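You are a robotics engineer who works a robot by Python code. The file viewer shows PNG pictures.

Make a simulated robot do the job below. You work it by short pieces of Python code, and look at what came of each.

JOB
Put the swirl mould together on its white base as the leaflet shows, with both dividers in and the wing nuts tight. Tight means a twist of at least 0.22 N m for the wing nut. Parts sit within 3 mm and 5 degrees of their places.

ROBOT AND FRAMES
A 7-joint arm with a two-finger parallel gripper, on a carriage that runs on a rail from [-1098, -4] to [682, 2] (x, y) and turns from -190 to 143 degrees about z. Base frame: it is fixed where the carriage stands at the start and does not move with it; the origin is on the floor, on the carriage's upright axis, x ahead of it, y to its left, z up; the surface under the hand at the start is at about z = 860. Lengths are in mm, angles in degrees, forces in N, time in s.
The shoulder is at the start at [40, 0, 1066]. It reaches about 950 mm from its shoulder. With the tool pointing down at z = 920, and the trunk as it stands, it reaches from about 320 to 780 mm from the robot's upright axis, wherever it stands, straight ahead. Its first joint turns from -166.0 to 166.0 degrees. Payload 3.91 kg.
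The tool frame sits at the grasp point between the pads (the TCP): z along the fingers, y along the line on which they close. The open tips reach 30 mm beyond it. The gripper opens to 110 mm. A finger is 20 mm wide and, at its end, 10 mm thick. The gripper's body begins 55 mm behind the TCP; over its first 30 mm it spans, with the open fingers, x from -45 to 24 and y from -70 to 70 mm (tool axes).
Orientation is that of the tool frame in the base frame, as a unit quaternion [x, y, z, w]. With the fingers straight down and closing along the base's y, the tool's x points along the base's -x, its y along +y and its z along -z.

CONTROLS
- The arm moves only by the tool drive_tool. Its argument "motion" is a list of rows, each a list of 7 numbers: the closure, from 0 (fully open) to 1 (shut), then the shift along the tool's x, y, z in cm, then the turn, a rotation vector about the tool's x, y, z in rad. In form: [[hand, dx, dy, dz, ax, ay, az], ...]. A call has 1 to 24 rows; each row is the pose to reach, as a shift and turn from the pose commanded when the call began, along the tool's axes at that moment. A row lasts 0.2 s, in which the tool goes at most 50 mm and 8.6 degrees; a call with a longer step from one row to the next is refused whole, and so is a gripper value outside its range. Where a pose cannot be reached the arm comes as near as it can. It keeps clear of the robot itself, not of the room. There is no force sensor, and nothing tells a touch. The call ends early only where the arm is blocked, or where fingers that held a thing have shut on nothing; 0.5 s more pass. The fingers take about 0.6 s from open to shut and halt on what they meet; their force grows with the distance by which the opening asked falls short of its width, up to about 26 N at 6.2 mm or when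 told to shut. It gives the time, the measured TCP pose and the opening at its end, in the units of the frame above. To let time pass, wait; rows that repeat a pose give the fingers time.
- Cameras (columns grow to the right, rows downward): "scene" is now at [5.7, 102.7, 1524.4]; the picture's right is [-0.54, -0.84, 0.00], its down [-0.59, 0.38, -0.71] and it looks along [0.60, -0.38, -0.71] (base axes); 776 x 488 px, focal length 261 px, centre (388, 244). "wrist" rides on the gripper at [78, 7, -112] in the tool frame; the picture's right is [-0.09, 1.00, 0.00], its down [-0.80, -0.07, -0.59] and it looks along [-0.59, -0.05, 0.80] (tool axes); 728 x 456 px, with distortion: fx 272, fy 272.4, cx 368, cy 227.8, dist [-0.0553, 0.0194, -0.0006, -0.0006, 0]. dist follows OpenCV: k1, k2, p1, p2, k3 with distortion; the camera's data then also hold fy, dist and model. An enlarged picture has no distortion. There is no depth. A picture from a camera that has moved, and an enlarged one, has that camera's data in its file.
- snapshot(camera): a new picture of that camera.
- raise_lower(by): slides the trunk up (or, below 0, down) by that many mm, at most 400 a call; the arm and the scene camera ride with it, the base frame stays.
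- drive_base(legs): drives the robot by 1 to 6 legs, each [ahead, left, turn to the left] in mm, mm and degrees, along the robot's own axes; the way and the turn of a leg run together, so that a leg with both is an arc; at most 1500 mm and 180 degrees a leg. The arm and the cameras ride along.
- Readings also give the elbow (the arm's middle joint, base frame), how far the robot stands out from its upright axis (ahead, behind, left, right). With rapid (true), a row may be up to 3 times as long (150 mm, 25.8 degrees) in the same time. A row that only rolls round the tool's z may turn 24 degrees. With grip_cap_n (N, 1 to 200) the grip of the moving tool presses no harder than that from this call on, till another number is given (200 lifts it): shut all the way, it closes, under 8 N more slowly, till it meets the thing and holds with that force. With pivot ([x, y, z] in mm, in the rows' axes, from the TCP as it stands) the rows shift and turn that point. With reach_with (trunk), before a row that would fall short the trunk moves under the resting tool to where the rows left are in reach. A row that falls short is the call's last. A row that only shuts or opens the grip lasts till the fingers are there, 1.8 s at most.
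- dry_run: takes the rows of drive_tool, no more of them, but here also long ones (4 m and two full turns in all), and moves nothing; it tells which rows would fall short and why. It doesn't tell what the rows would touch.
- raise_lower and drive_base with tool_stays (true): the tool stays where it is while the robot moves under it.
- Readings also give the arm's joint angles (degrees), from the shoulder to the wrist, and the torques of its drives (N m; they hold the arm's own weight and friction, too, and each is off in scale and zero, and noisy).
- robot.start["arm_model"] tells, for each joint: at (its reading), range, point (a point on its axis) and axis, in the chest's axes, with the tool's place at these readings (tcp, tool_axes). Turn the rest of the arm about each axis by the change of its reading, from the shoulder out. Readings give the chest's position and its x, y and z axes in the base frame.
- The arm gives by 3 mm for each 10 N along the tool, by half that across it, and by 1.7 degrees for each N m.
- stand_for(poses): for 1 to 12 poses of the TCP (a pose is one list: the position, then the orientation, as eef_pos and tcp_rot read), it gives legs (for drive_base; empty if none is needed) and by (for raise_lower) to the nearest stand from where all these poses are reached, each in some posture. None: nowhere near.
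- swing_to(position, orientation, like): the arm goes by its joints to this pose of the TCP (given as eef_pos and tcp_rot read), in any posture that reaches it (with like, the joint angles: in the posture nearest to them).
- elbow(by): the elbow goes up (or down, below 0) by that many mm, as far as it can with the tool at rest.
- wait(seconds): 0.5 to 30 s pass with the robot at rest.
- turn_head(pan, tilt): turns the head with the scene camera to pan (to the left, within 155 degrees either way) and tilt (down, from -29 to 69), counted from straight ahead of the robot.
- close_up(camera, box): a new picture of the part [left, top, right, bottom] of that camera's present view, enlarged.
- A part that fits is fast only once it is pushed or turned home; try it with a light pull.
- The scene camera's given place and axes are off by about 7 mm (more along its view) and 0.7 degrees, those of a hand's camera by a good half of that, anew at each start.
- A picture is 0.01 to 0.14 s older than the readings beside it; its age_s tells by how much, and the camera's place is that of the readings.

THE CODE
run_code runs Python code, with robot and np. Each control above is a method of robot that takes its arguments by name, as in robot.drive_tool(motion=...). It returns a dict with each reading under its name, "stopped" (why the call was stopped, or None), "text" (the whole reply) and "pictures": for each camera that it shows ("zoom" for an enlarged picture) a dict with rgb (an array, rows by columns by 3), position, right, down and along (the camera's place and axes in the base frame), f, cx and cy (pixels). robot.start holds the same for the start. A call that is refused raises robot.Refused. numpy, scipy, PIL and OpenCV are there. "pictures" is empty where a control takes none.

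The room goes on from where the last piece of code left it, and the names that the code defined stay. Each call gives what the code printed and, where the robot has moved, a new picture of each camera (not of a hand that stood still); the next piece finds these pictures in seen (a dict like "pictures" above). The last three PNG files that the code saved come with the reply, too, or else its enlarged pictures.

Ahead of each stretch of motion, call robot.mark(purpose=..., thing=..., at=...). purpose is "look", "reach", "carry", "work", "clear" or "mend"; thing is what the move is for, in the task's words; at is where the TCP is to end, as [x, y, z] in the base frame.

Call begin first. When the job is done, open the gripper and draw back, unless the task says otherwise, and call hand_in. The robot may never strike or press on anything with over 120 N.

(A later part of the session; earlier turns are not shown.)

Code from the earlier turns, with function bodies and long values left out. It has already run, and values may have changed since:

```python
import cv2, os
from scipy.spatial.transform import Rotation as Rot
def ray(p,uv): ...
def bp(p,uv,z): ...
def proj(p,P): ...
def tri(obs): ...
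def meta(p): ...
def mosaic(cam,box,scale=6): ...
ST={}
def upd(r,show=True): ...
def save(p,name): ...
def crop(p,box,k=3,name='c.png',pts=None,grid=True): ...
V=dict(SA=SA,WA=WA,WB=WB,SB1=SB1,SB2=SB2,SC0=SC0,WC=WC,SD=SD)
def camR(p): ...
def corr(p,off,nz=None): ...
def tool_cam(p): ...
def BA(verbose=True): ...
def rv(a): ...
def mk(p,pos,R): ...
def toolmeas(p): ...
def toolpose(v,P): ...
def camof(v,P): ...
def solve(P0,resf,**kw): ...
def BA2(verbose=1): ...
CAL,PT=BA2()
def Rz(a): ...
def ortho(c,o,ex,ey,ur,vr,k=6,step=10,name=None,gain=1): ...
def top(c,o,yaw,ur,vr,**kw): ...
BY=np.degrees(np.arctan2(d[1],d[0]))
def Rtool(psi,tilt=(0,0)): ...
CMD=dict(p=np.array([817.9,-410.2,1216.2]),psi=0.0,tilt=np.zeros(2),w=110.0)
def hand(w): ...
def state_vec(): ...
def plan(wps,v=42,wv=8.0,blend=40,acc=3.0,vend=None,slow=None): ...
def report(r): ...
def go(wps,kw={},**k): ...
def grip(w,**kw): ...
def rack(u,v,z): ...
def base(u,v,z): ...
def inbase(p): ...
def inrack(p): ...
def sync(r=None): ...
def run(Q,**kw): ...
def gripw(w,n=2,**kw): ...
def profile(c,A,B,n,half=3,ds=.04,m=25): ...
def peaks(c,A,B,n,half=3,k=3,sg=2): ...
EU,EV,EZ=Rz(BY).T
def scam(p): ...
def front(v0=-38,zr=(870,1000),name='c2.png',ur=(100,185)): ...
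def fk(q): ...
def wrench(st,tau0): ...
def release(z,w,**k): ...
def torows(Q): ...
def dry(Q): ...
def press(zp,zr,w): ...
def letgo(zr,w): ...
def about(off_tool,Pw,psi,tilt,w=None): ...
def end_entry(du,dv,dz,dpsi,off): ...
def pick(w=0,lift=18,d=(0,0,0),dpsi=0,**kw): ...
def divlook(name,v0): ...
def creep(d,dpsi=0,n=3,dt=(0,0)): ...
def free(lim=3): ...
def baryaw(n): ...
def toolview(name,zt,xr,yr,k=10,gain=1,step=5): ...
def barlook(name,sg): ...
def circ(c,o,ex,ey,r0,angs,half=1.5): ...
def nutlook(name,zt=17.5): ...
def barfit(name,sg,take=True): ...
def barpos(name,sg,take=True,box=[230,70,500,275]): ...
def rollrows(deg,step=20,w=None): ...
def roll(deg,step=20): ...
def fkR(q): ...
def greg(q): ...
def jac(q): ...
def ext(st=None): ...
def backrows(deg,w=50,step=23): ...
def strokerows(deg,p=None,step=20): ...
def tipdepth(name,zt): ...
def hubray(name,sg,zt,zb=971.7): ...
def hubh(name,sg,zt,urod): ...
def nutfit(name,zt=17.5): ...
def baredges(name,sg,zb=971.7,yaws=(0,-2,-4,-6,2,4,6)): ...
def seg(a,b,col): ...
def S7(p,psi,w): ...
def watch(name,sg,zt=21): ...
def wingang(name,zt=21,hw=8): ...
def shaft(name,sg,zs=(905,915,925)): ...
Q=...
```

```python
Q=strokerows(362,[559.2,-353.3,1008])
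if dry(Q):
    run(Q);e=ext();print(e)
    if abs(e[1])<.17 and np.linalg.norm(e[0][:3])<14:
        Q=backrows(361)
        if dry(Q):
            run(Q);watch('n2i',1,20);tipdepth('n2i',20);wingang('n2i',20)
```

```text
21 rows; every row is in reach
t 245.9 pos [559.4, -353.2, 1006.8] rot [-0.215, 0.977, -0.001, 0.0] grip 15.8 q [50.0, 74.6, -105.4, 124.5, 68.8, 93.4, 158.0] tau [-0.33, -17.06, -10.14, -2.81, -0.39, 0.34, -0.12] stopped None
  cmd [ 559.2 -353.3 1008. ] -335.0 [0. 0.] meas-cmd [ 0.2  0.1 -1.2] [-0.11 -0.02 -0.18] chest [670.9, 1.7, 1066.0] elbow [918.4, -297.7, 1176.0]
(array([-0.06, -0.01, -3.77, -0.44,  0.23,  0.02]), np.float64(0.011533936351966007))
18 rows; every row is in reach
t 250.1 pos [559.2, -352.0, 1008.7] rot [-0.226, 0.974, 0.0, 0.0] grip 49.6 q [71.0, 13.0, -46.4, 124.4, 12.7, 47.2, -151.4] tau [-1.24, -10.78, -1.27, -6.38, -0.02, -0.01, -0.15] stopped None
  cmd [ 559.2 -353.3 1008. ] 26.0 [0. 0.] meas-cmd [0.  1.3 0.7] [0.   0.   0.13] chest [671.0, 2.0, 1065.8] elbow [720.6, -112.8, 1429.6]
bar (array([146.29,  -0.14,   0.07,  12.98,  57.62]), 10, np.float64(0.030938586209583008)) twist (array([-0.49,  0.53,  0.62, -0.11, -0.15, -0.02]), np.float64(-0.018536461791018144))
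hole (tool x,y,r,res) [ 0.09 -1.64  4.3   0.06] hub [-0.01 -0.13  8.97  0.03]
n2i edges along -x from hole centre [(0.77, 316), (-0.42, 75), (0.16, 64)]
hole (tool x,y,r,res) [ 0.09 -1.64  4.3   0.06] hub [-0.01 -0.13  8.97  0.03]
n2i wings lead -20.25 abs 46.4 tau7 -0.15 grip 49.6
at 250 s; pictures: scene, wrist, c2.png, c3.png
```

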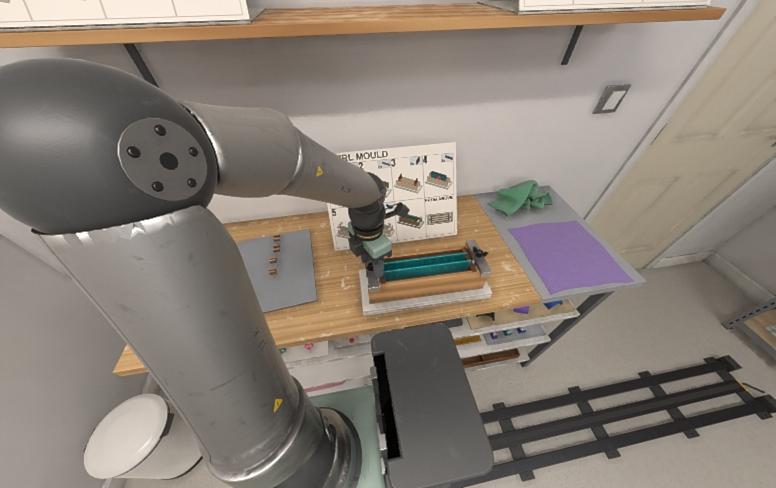

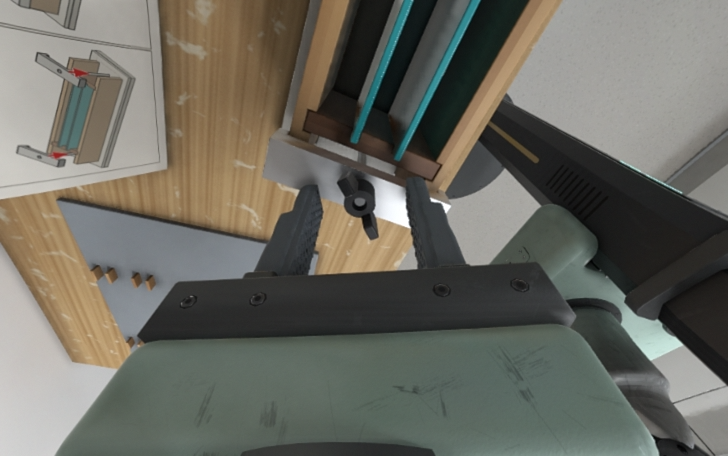

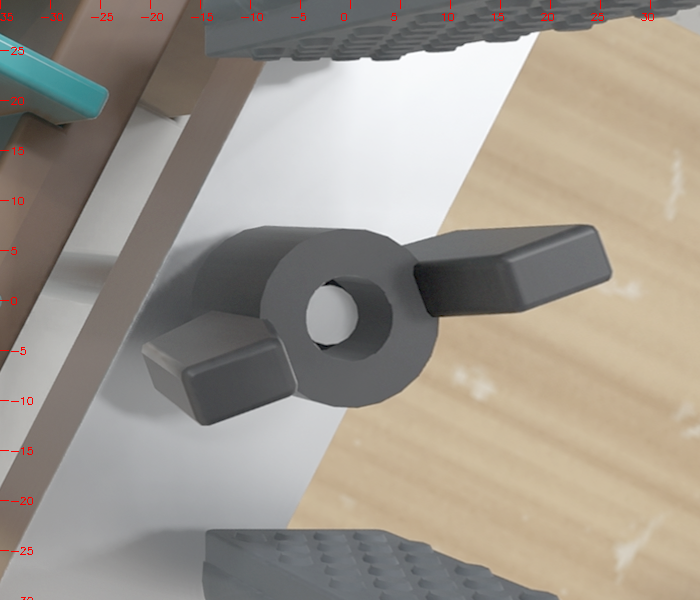

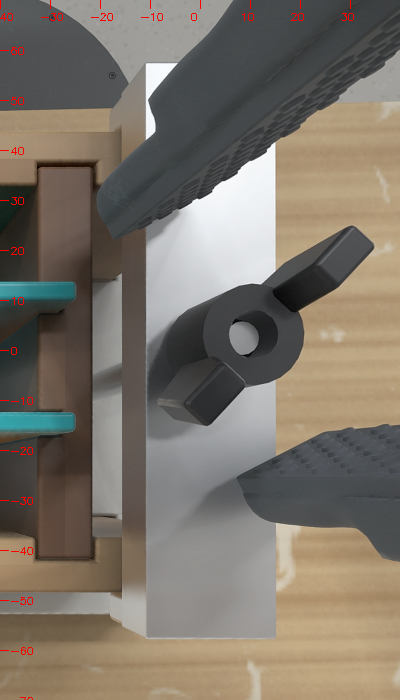

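```python
for nm,zt in(('n1h',18),('n1l',18.5),('n1t',21)): tipdepth(nm,zt)
Q=strokerows(361,[559.3,-353.9,1008])
if dry(Q):
    run(Q);e=ext();print(e)
    if abs(e[1])<.17 and np.linalg.norm(e[0][:3])<14:
        Q=backrows(361)
        if dry(Q):
            run(Q);watch('n2j',1,21);tipdepth('n2j',21);wingang('n2j',21)
```

```text
hole (tool x,y,r,res) [-1.12 -0.38  4.31  0.05] hub [0.04 0.01 9.03 0.03]
n1h edges along -x from hole centre [(1.09, 491), (0.52, 64), (1.41, 23)]
hole (tool x,y,r,res) [-1.06 -0.39  4.33  0.03] hub [0.03 0.02 9.   0.02]
n1l edges along -x from hole centre [(1.77, 309), (2.1, 21), (-3.42, 12)]
hole (tool x,y,r,res) [-1.7  -0.08  4.26  0.02] hub [0.04 0.04 8.93 0.02]
n1t edges along -x from hole centre [(1.99, 1038), (-3.51, 31), (1.43, 27)]
21 rows; every row is in reach
t 255.2 pos [560.8, -354.5, 1007.1] rot [-0.214, 0.977, -0.002, 0.0] grip 15.8 q [50.2, 75.0, -105.5, 124.4, 69.1, 93.9, 157.9] tau [0.3, -17.18, -10.45, -3.35, 0.44, -0.46, 0.01] stopped None
  cmd [ 559.3 -353.9 1008. ] -335.0 [0. 0.] meas-cmd [ 1.5 -0.6 -0.9] [-0.22 -0.05 -0.29] chest [671.2, 1.9, 1065.9] elbow [915.1, -300.3, 1173.6]
(array([ 2.95,  2.87, -2.57, -0.16,  0.11,  0.15]), np.float64(0.14155096941830284))
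18 rows; every row is in reach
t 259.5 pos [559.6, -353.9, 1009.3] rot [-0.229, 0.974, 0.0, 0.001] grip 49.9 q [70.5, 13.3, -47.1, 124.1, 13.4, 47.6, -152.4] tau [-0.42, -10.3, -1.45, -6.16, 0.16, -0.03, -0.2] stopped None
  cmd [ 559.3 -353.9 1008. ] 26.0 [0. 0.] meas-cmd [0.3 0.  1.3] [ 0.03 -0.11  0.46] chest [671.0, 2.0, 1065.5] elbow [721.5, -112.8, 1428.6]
bar (array([146.25,  -0.03,  -0.02,  12.93,  57.46]), 9, np.float64(0.007985642794402281)) twist (array([ 1.15,  1.26,  2.9 , -0.08,  0.38, -0.05]), np.float64(-0.068517614102474))
hole (tool x,y,r,res) [-0.89 -0.33  4.24  0.04] hub [ 0.05 -0.    8.92  0.03]
n2j edges along -x from hole centre [(1.47, 623), (0.96, 35), (1.82, 18)]
hole (tool x,y,r,res) [-0.89 -0.33  4.24  0.04] hub [ 0.05 -0.    8.92  0.03]
n2j wings lead -21.0 abs 47.5 tau7 -0.2 grip 49.9
at 259 s; pictures: scene, wrist, c2.png, c3.png
```

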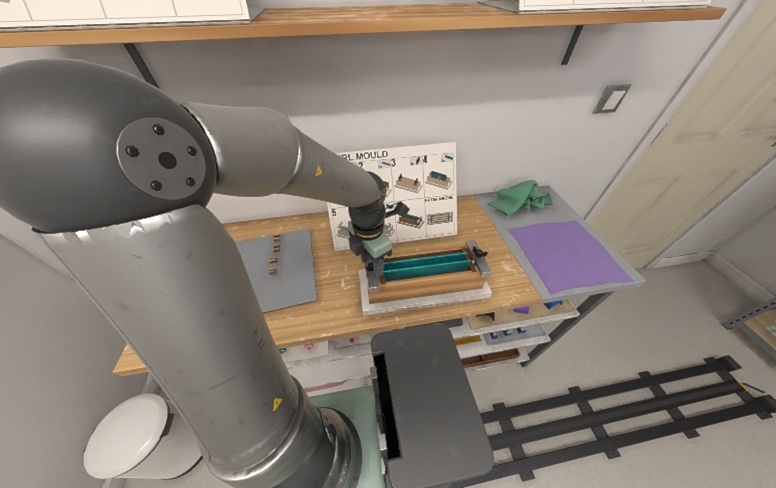

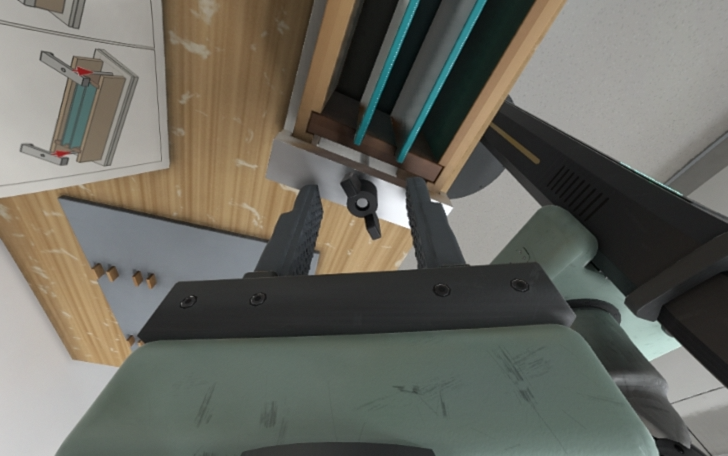

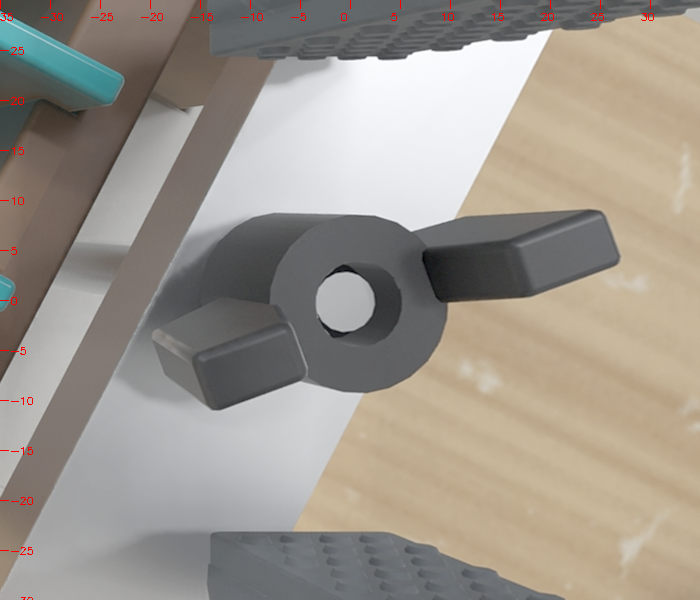

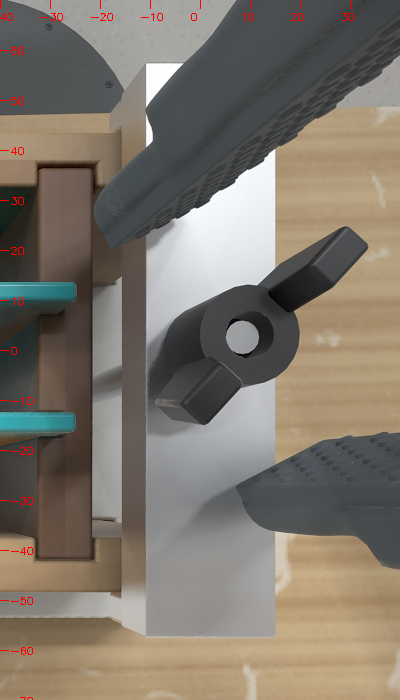

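```python
def twist():
    Rm=Rot.from_quat(ST['tcp_rot']).as_matrix();lag=np.degrees(Rot.from_matrix(Rm@Rtool(CMD['psi'],CMD['tilt']).T).as_rotvec())[2]
    a=ST['joint torques'][6]+.09;b=(lag+.15)/1.7;est=.8*a+.2*b;print('   twist by torque %.2f, by lag %.2f -> %.2f'%(a,b,est));return est
Q=strokerows(208)
if dry(Q):
    run(Q);tw=twist()
    for i in range(5):
        if tw>.33: break
        st=float(np.clip((.39-tw)/.013,4,14));roll(st,8);tw=twist()
    watch('n2k',1,21);tipdepth('n2k',21);wingang('n2k',21)
```

```text
13 rows; every row is in reach
t 262.7 pos [559.1, -352.9, 1007.6] rot [1.0, -0.017, 0.001, 0.001] grip 15.7 q [45.7, 46.8, -90.9, 124.4, 52.2, 67.9, 19.2] tau [-0.8, -13.94, -7.18, -5.33, 0.33, -0.08, -0.08] stopped None
  cmd [ 559.3 -353.9 1008. ] -182.0 [0. 0.] meas-cmd [-0.2  1.  -0.4] [-0.12 -0.11  0.05] chest [672.4, 2.3, 1067.1] elbow [877.3, -221.0, 1327.5]
   twist by torque 0.01, by lag 0.12 -> 0.03
t 263.5 pos [559.2, -353.0, 1007.5] rot [0.991, -0.134, 0.002, 0.002] grip 15.7 q [45.8, 49.3, -92.3, 124.4, 54.1, 70.0, 31.0] tau [-0.08, -13.49, -9.05, -5.14, 0.02, -0.29, 0.01] stopped None
  cmd [ 559.3 -353.9 1008. ] -196.0 [0. 0.] meas-cmd [-0.1  0.9 -0.5] [-0.26 -0.2   0.6 ] chest [672.6, 2.2, 1067.0] elbow [887.7, -230.4, 1314.5]
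   twist by torque 0.10, by lag 0.44 -> 0.17
t 264.5 pos [559.1, -352.9, 1007.6] rot [0.967, -0.255, 0.0, 0.003] grip 15.8 q [45.8, 52.8, -94.3, 124.4, 56.4, 72.9, 43.0] tau [-0.06, -14.39, -8.62, -4.24, -0.3, 0.25, 0.16] stopped None
  cmd [ 559.3 -353.9 1008. ] -210.0 [0. 0.] meas-cmd [-0.2  1.  -0.4] [-0.33  0.09  0.45] chest [672.2, 1.9, 1066.6] elbow [895.5, -240.5, 1297.7]
   twist by torque 0.25, by lag 0.36 -> 0.27
t 265.2 pos [559.1, -352.9, 1007.5] rot [0.944, -0.329, 0.001, 0.002] grip 15.8 q [45.9, 54.4, -95.1, 124.4, 57.5, 74.2, 51.0] tau [-0.01, -13.92, -8.36, -3.6, -0.31, 0.3, 0.25] stopped None
  cmd [ 559.3 -353.9 1008. ] -219.14 [0. 0.] meas-cmd [-0.2  1.  -0.5] [-0.25 -0.03  0.72] chest [672.3, 2.0, 1066.6] elbow [896.5, -244.0, 1290.1]
   twist by torque 0.34, by lag 0.51 -> 0.37
bar (array([144.96,   0.77,  -0.19,  12.8 ,  57.36]), 10, np.float64(0.010000626906333566)) twist (array([-0.08, -1.08, -0.32, -0.3 ,  0.07,  0.39]), np.float64(0.3813678120748224))
hole (tool x,y,r,res) [-0.58 -0.07  4.25  0.03] hub [0.01 0.04 8.9  0.16]
n2k edges along -x from hole centre [(1.98, 889), (1.64, 32), (2.32, 31)]
hole (tool x,y,r,res) [-0.58 -0.07  4.25  0.03] hub [0.01 0.04 8.9  0.16]
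n2k wings lead -27.5 abs 169.1 tau7 0.25 grip 15.8
at 265 s; pictures: scene, wrist, c2.png, c3.png
```

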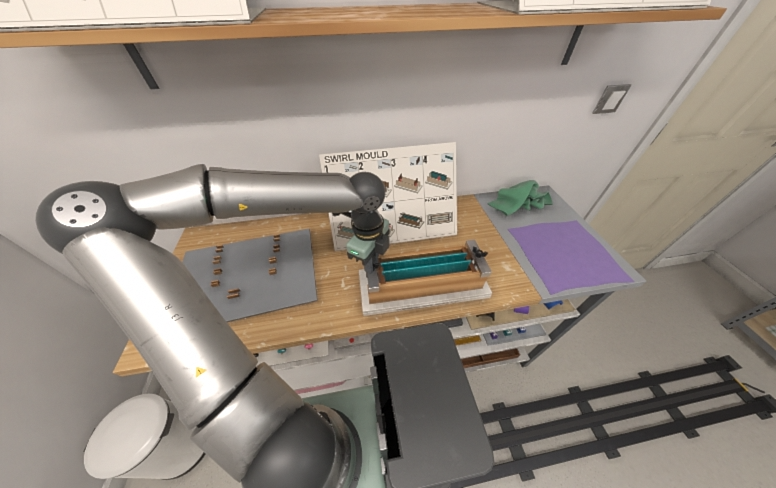

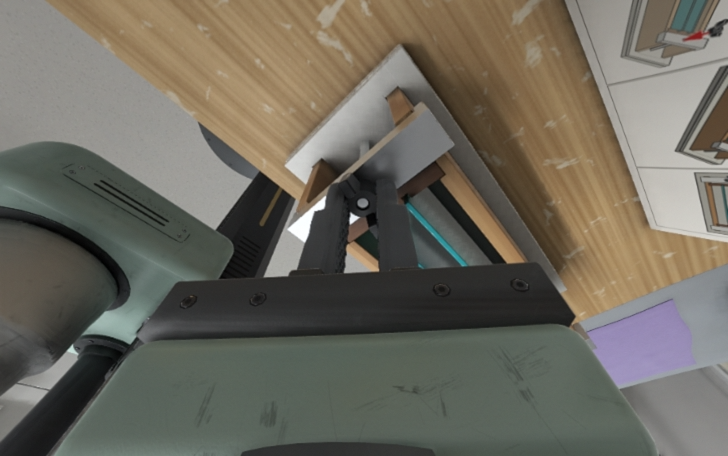

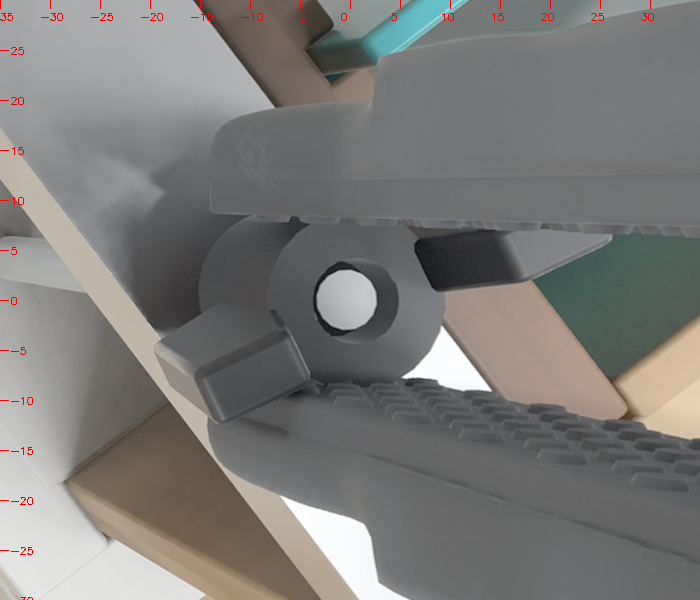

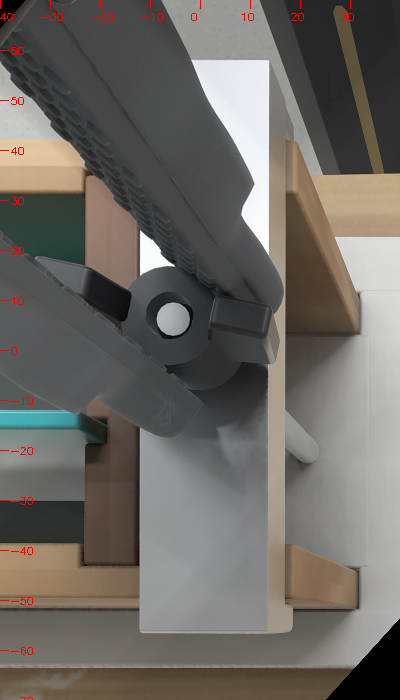

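```python
robot.mark(purpose='clear',thing='second wing nut',at=[670,-340,1130])
q=state_vec();q[6]=50;w0=CMD['w'];CMD['w']=50.
Q=plan([dict(p=[559.3,-353.9,1075],b=35),dict(p=[670,-340,1130],w=110)]);CMD['w']=w0
Q=np.vstack([q,Q])
if dry(Q):
    run(Q)
    S=mosaic('scene',[350,215,500,320]);V['s_end']=S;save(S['rgb'],'c1.png')
    L=mosaic('scene',[315,138,462,255]);save(L['rgb'],'c2.png')
    c=scam(S)
    save(np.vstack([np.array(top(c,base(0,0,971.5),BY,(-190,190),(-80,80),k=3.5,step=20)),np.array(top(c,base(0,0,960.2),BY,(-190,190),(-80,80),k=3.5,step=20))]),'c3.png')
```

```text
9 rows; every row is in reach
t 267.6 pos [670.0, -338.8, 1130.4] rot [0.942, -0.335, -0.002, 0.002] grip 109.9 q [23.5, 56.1, -117.2, 119.9, 47.7, 92.6, 66.1] tau [-0.11, -13.66, -7.32, -5.54, -0.01, 0.06, -0.14] stopped None
  cmd [ 670. -340. 1130.] -219.14 [0. 0.] meas-cmd [0.  1.2 0.4] [-0.14  0.29 -0.01] chest [671.4, 1.4, 1065.1] elbow [976.4, -150.5, 1293.4]
at 268 s; pictures: scene, wrist, c1.png, c2.png, c3.png
```

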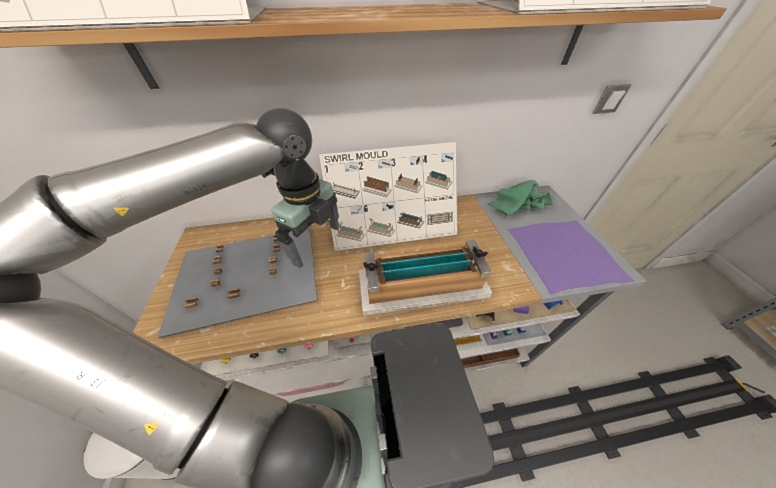

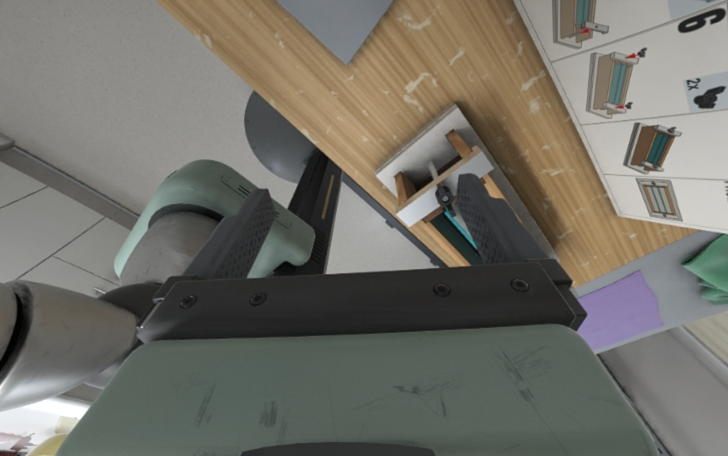

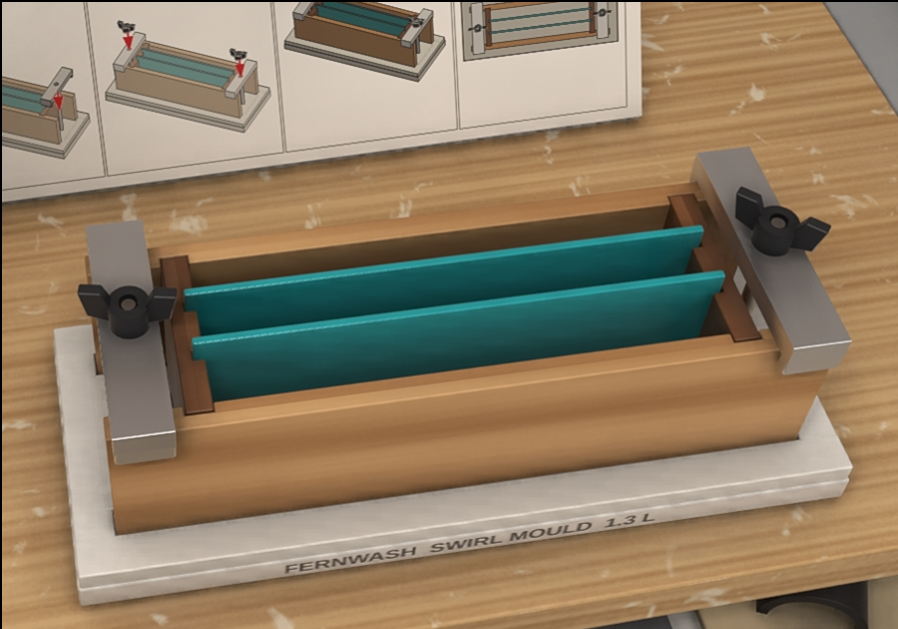

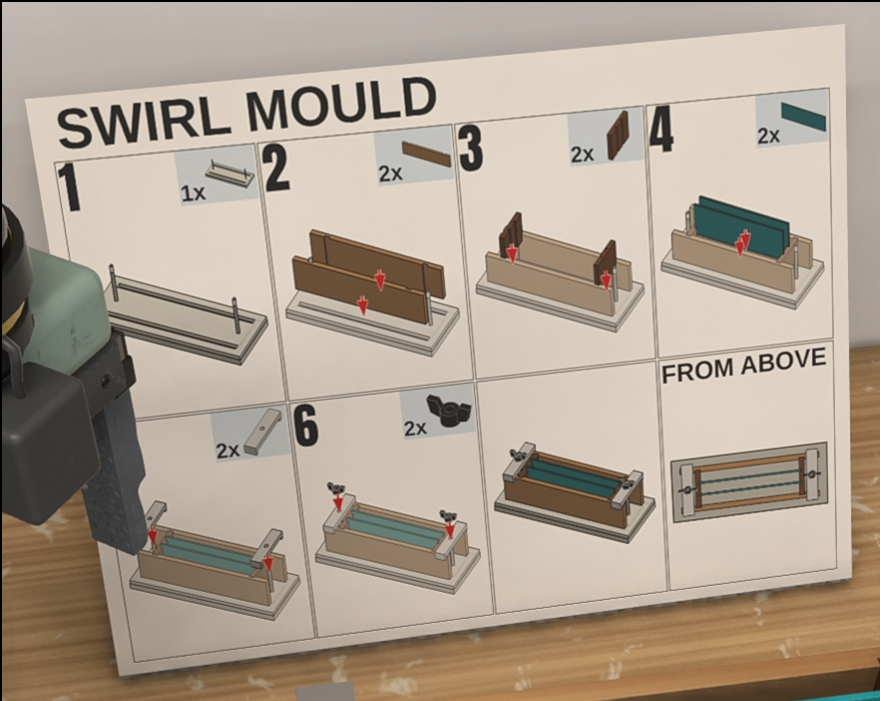

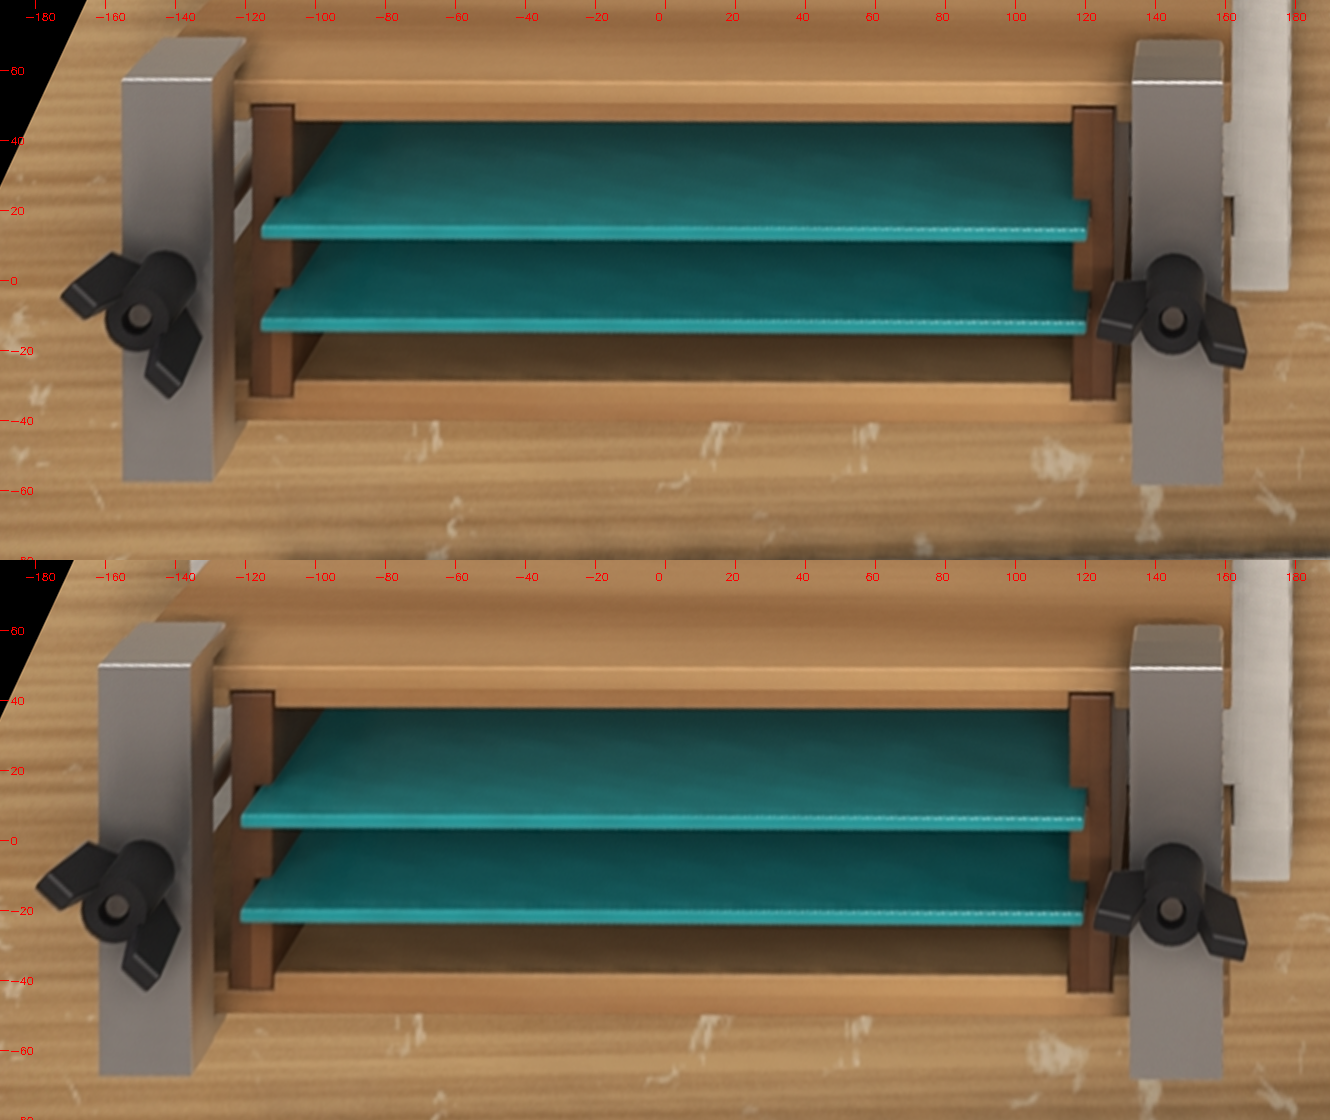

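```python
W=mosaic('wrist',[600,105,721,225]);save(cv2.resize(W['rgb'],None,fx=1.4,fy=1.4,interpolation=cv2.INTER_CUBIC),'c1.png')
# the divider as it stood in its rack, from the stored first view
c=camof('SD',CAL);o=np.r_[PT['nA'][:2],879]
def onz(p,z): d=p-c['position'];return c['position']+d*(z-c['position'][2])/d[2]
a=onz(o+[31,22,0],865);b=onz(o+[80,26.5,0],865);e=(b-a)/np.linalg.norm(b-a);print(a,e,{k:v for k,v in PT.items() if k[0] in 'dD'})
save(ortho(c,a,e,EZ,(-20,120),(-10,110),k=6,step=10),'c2.png')
save(V['W52']['rgb'][:700,300:1400],'c3.png')
```

```text
[ 815.15 -476.04  865.  ] [1.   0.09 0.  ] {'d1a': array([ 814.02, -472.87,  950.63]), 'd1b': array([1047.67, -449.54,  950.37]), 'd2a': array([ 818.37, -517.39,  950.54]), 'd2b': array([1052.14, -494.36,  950.43])}
at 268 s; pictures: c1.png, c2.png, c3.png
```

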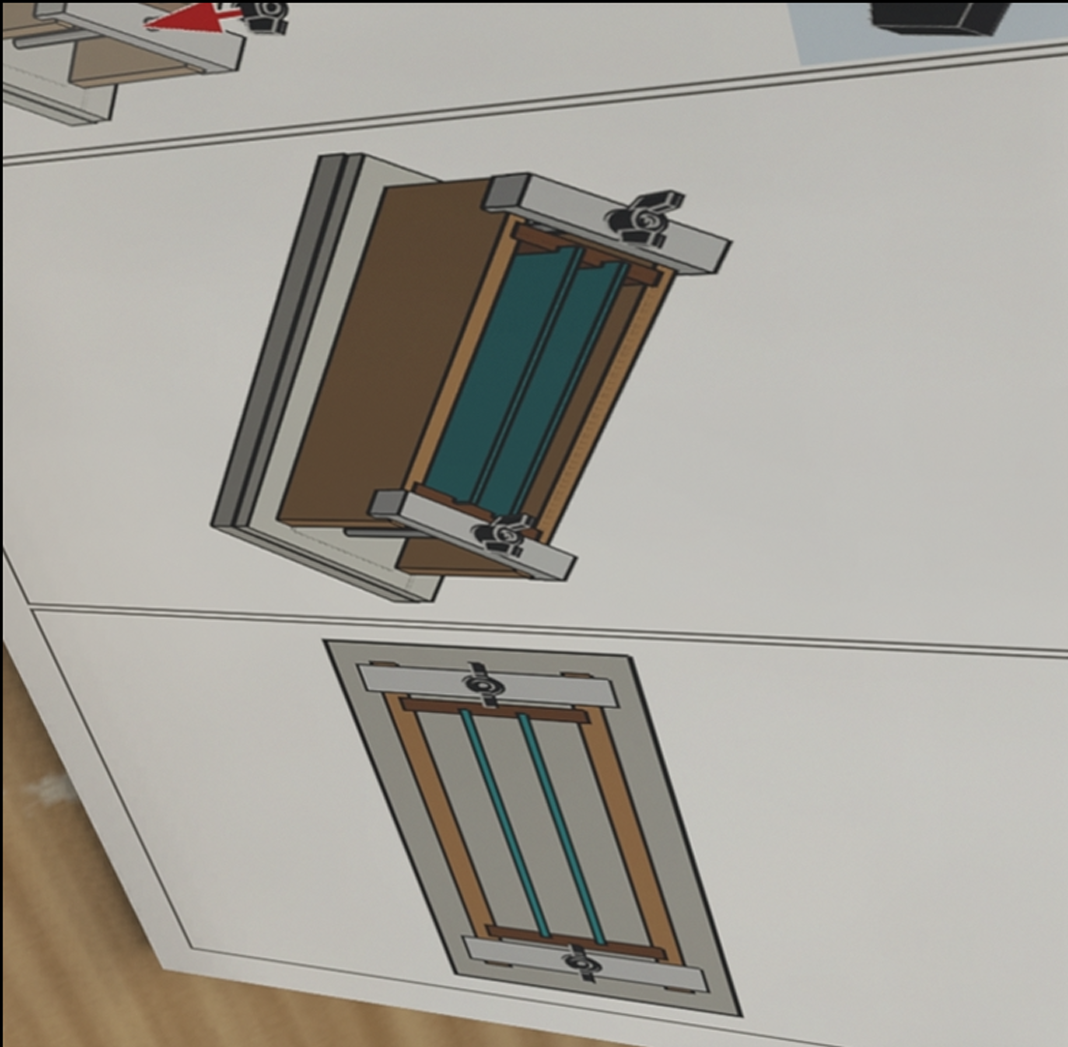

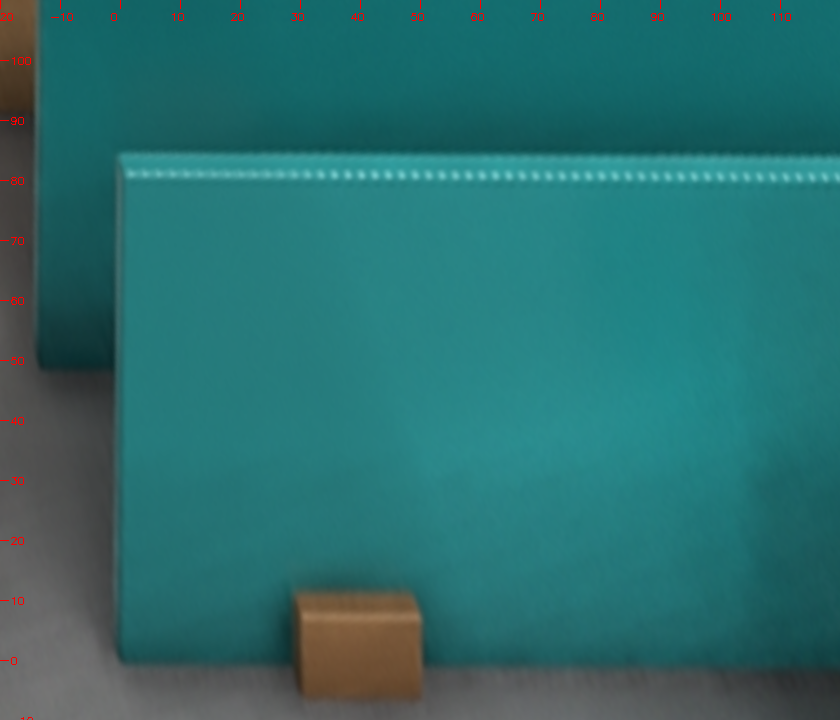

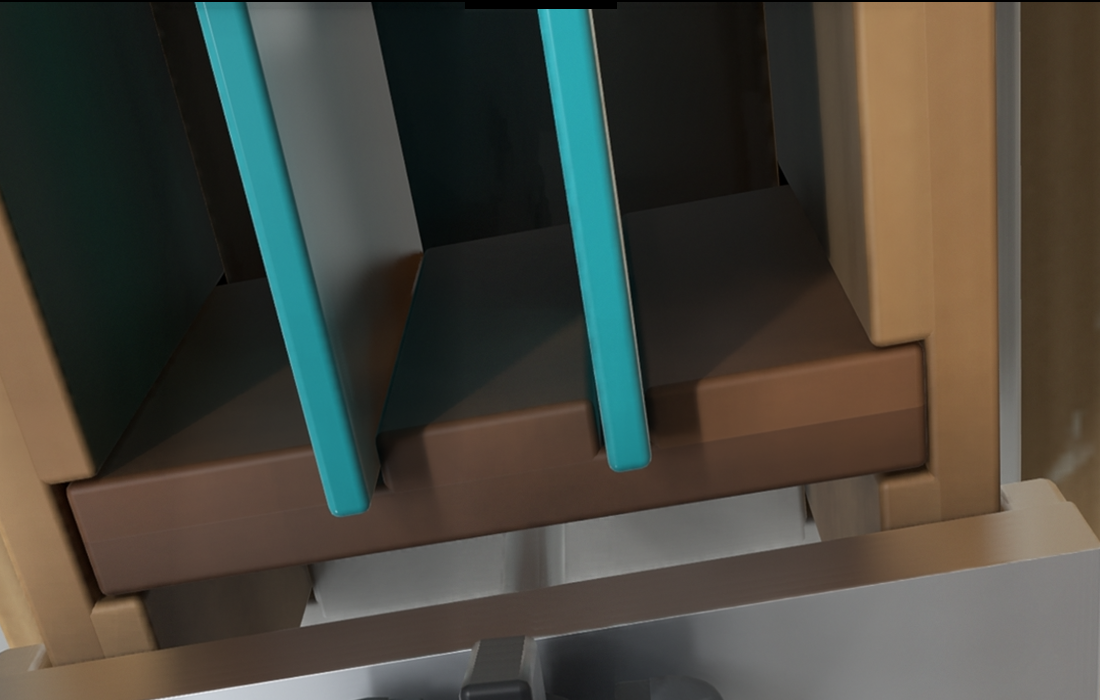

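Request:
hand_in()

```text
Handed in.
```

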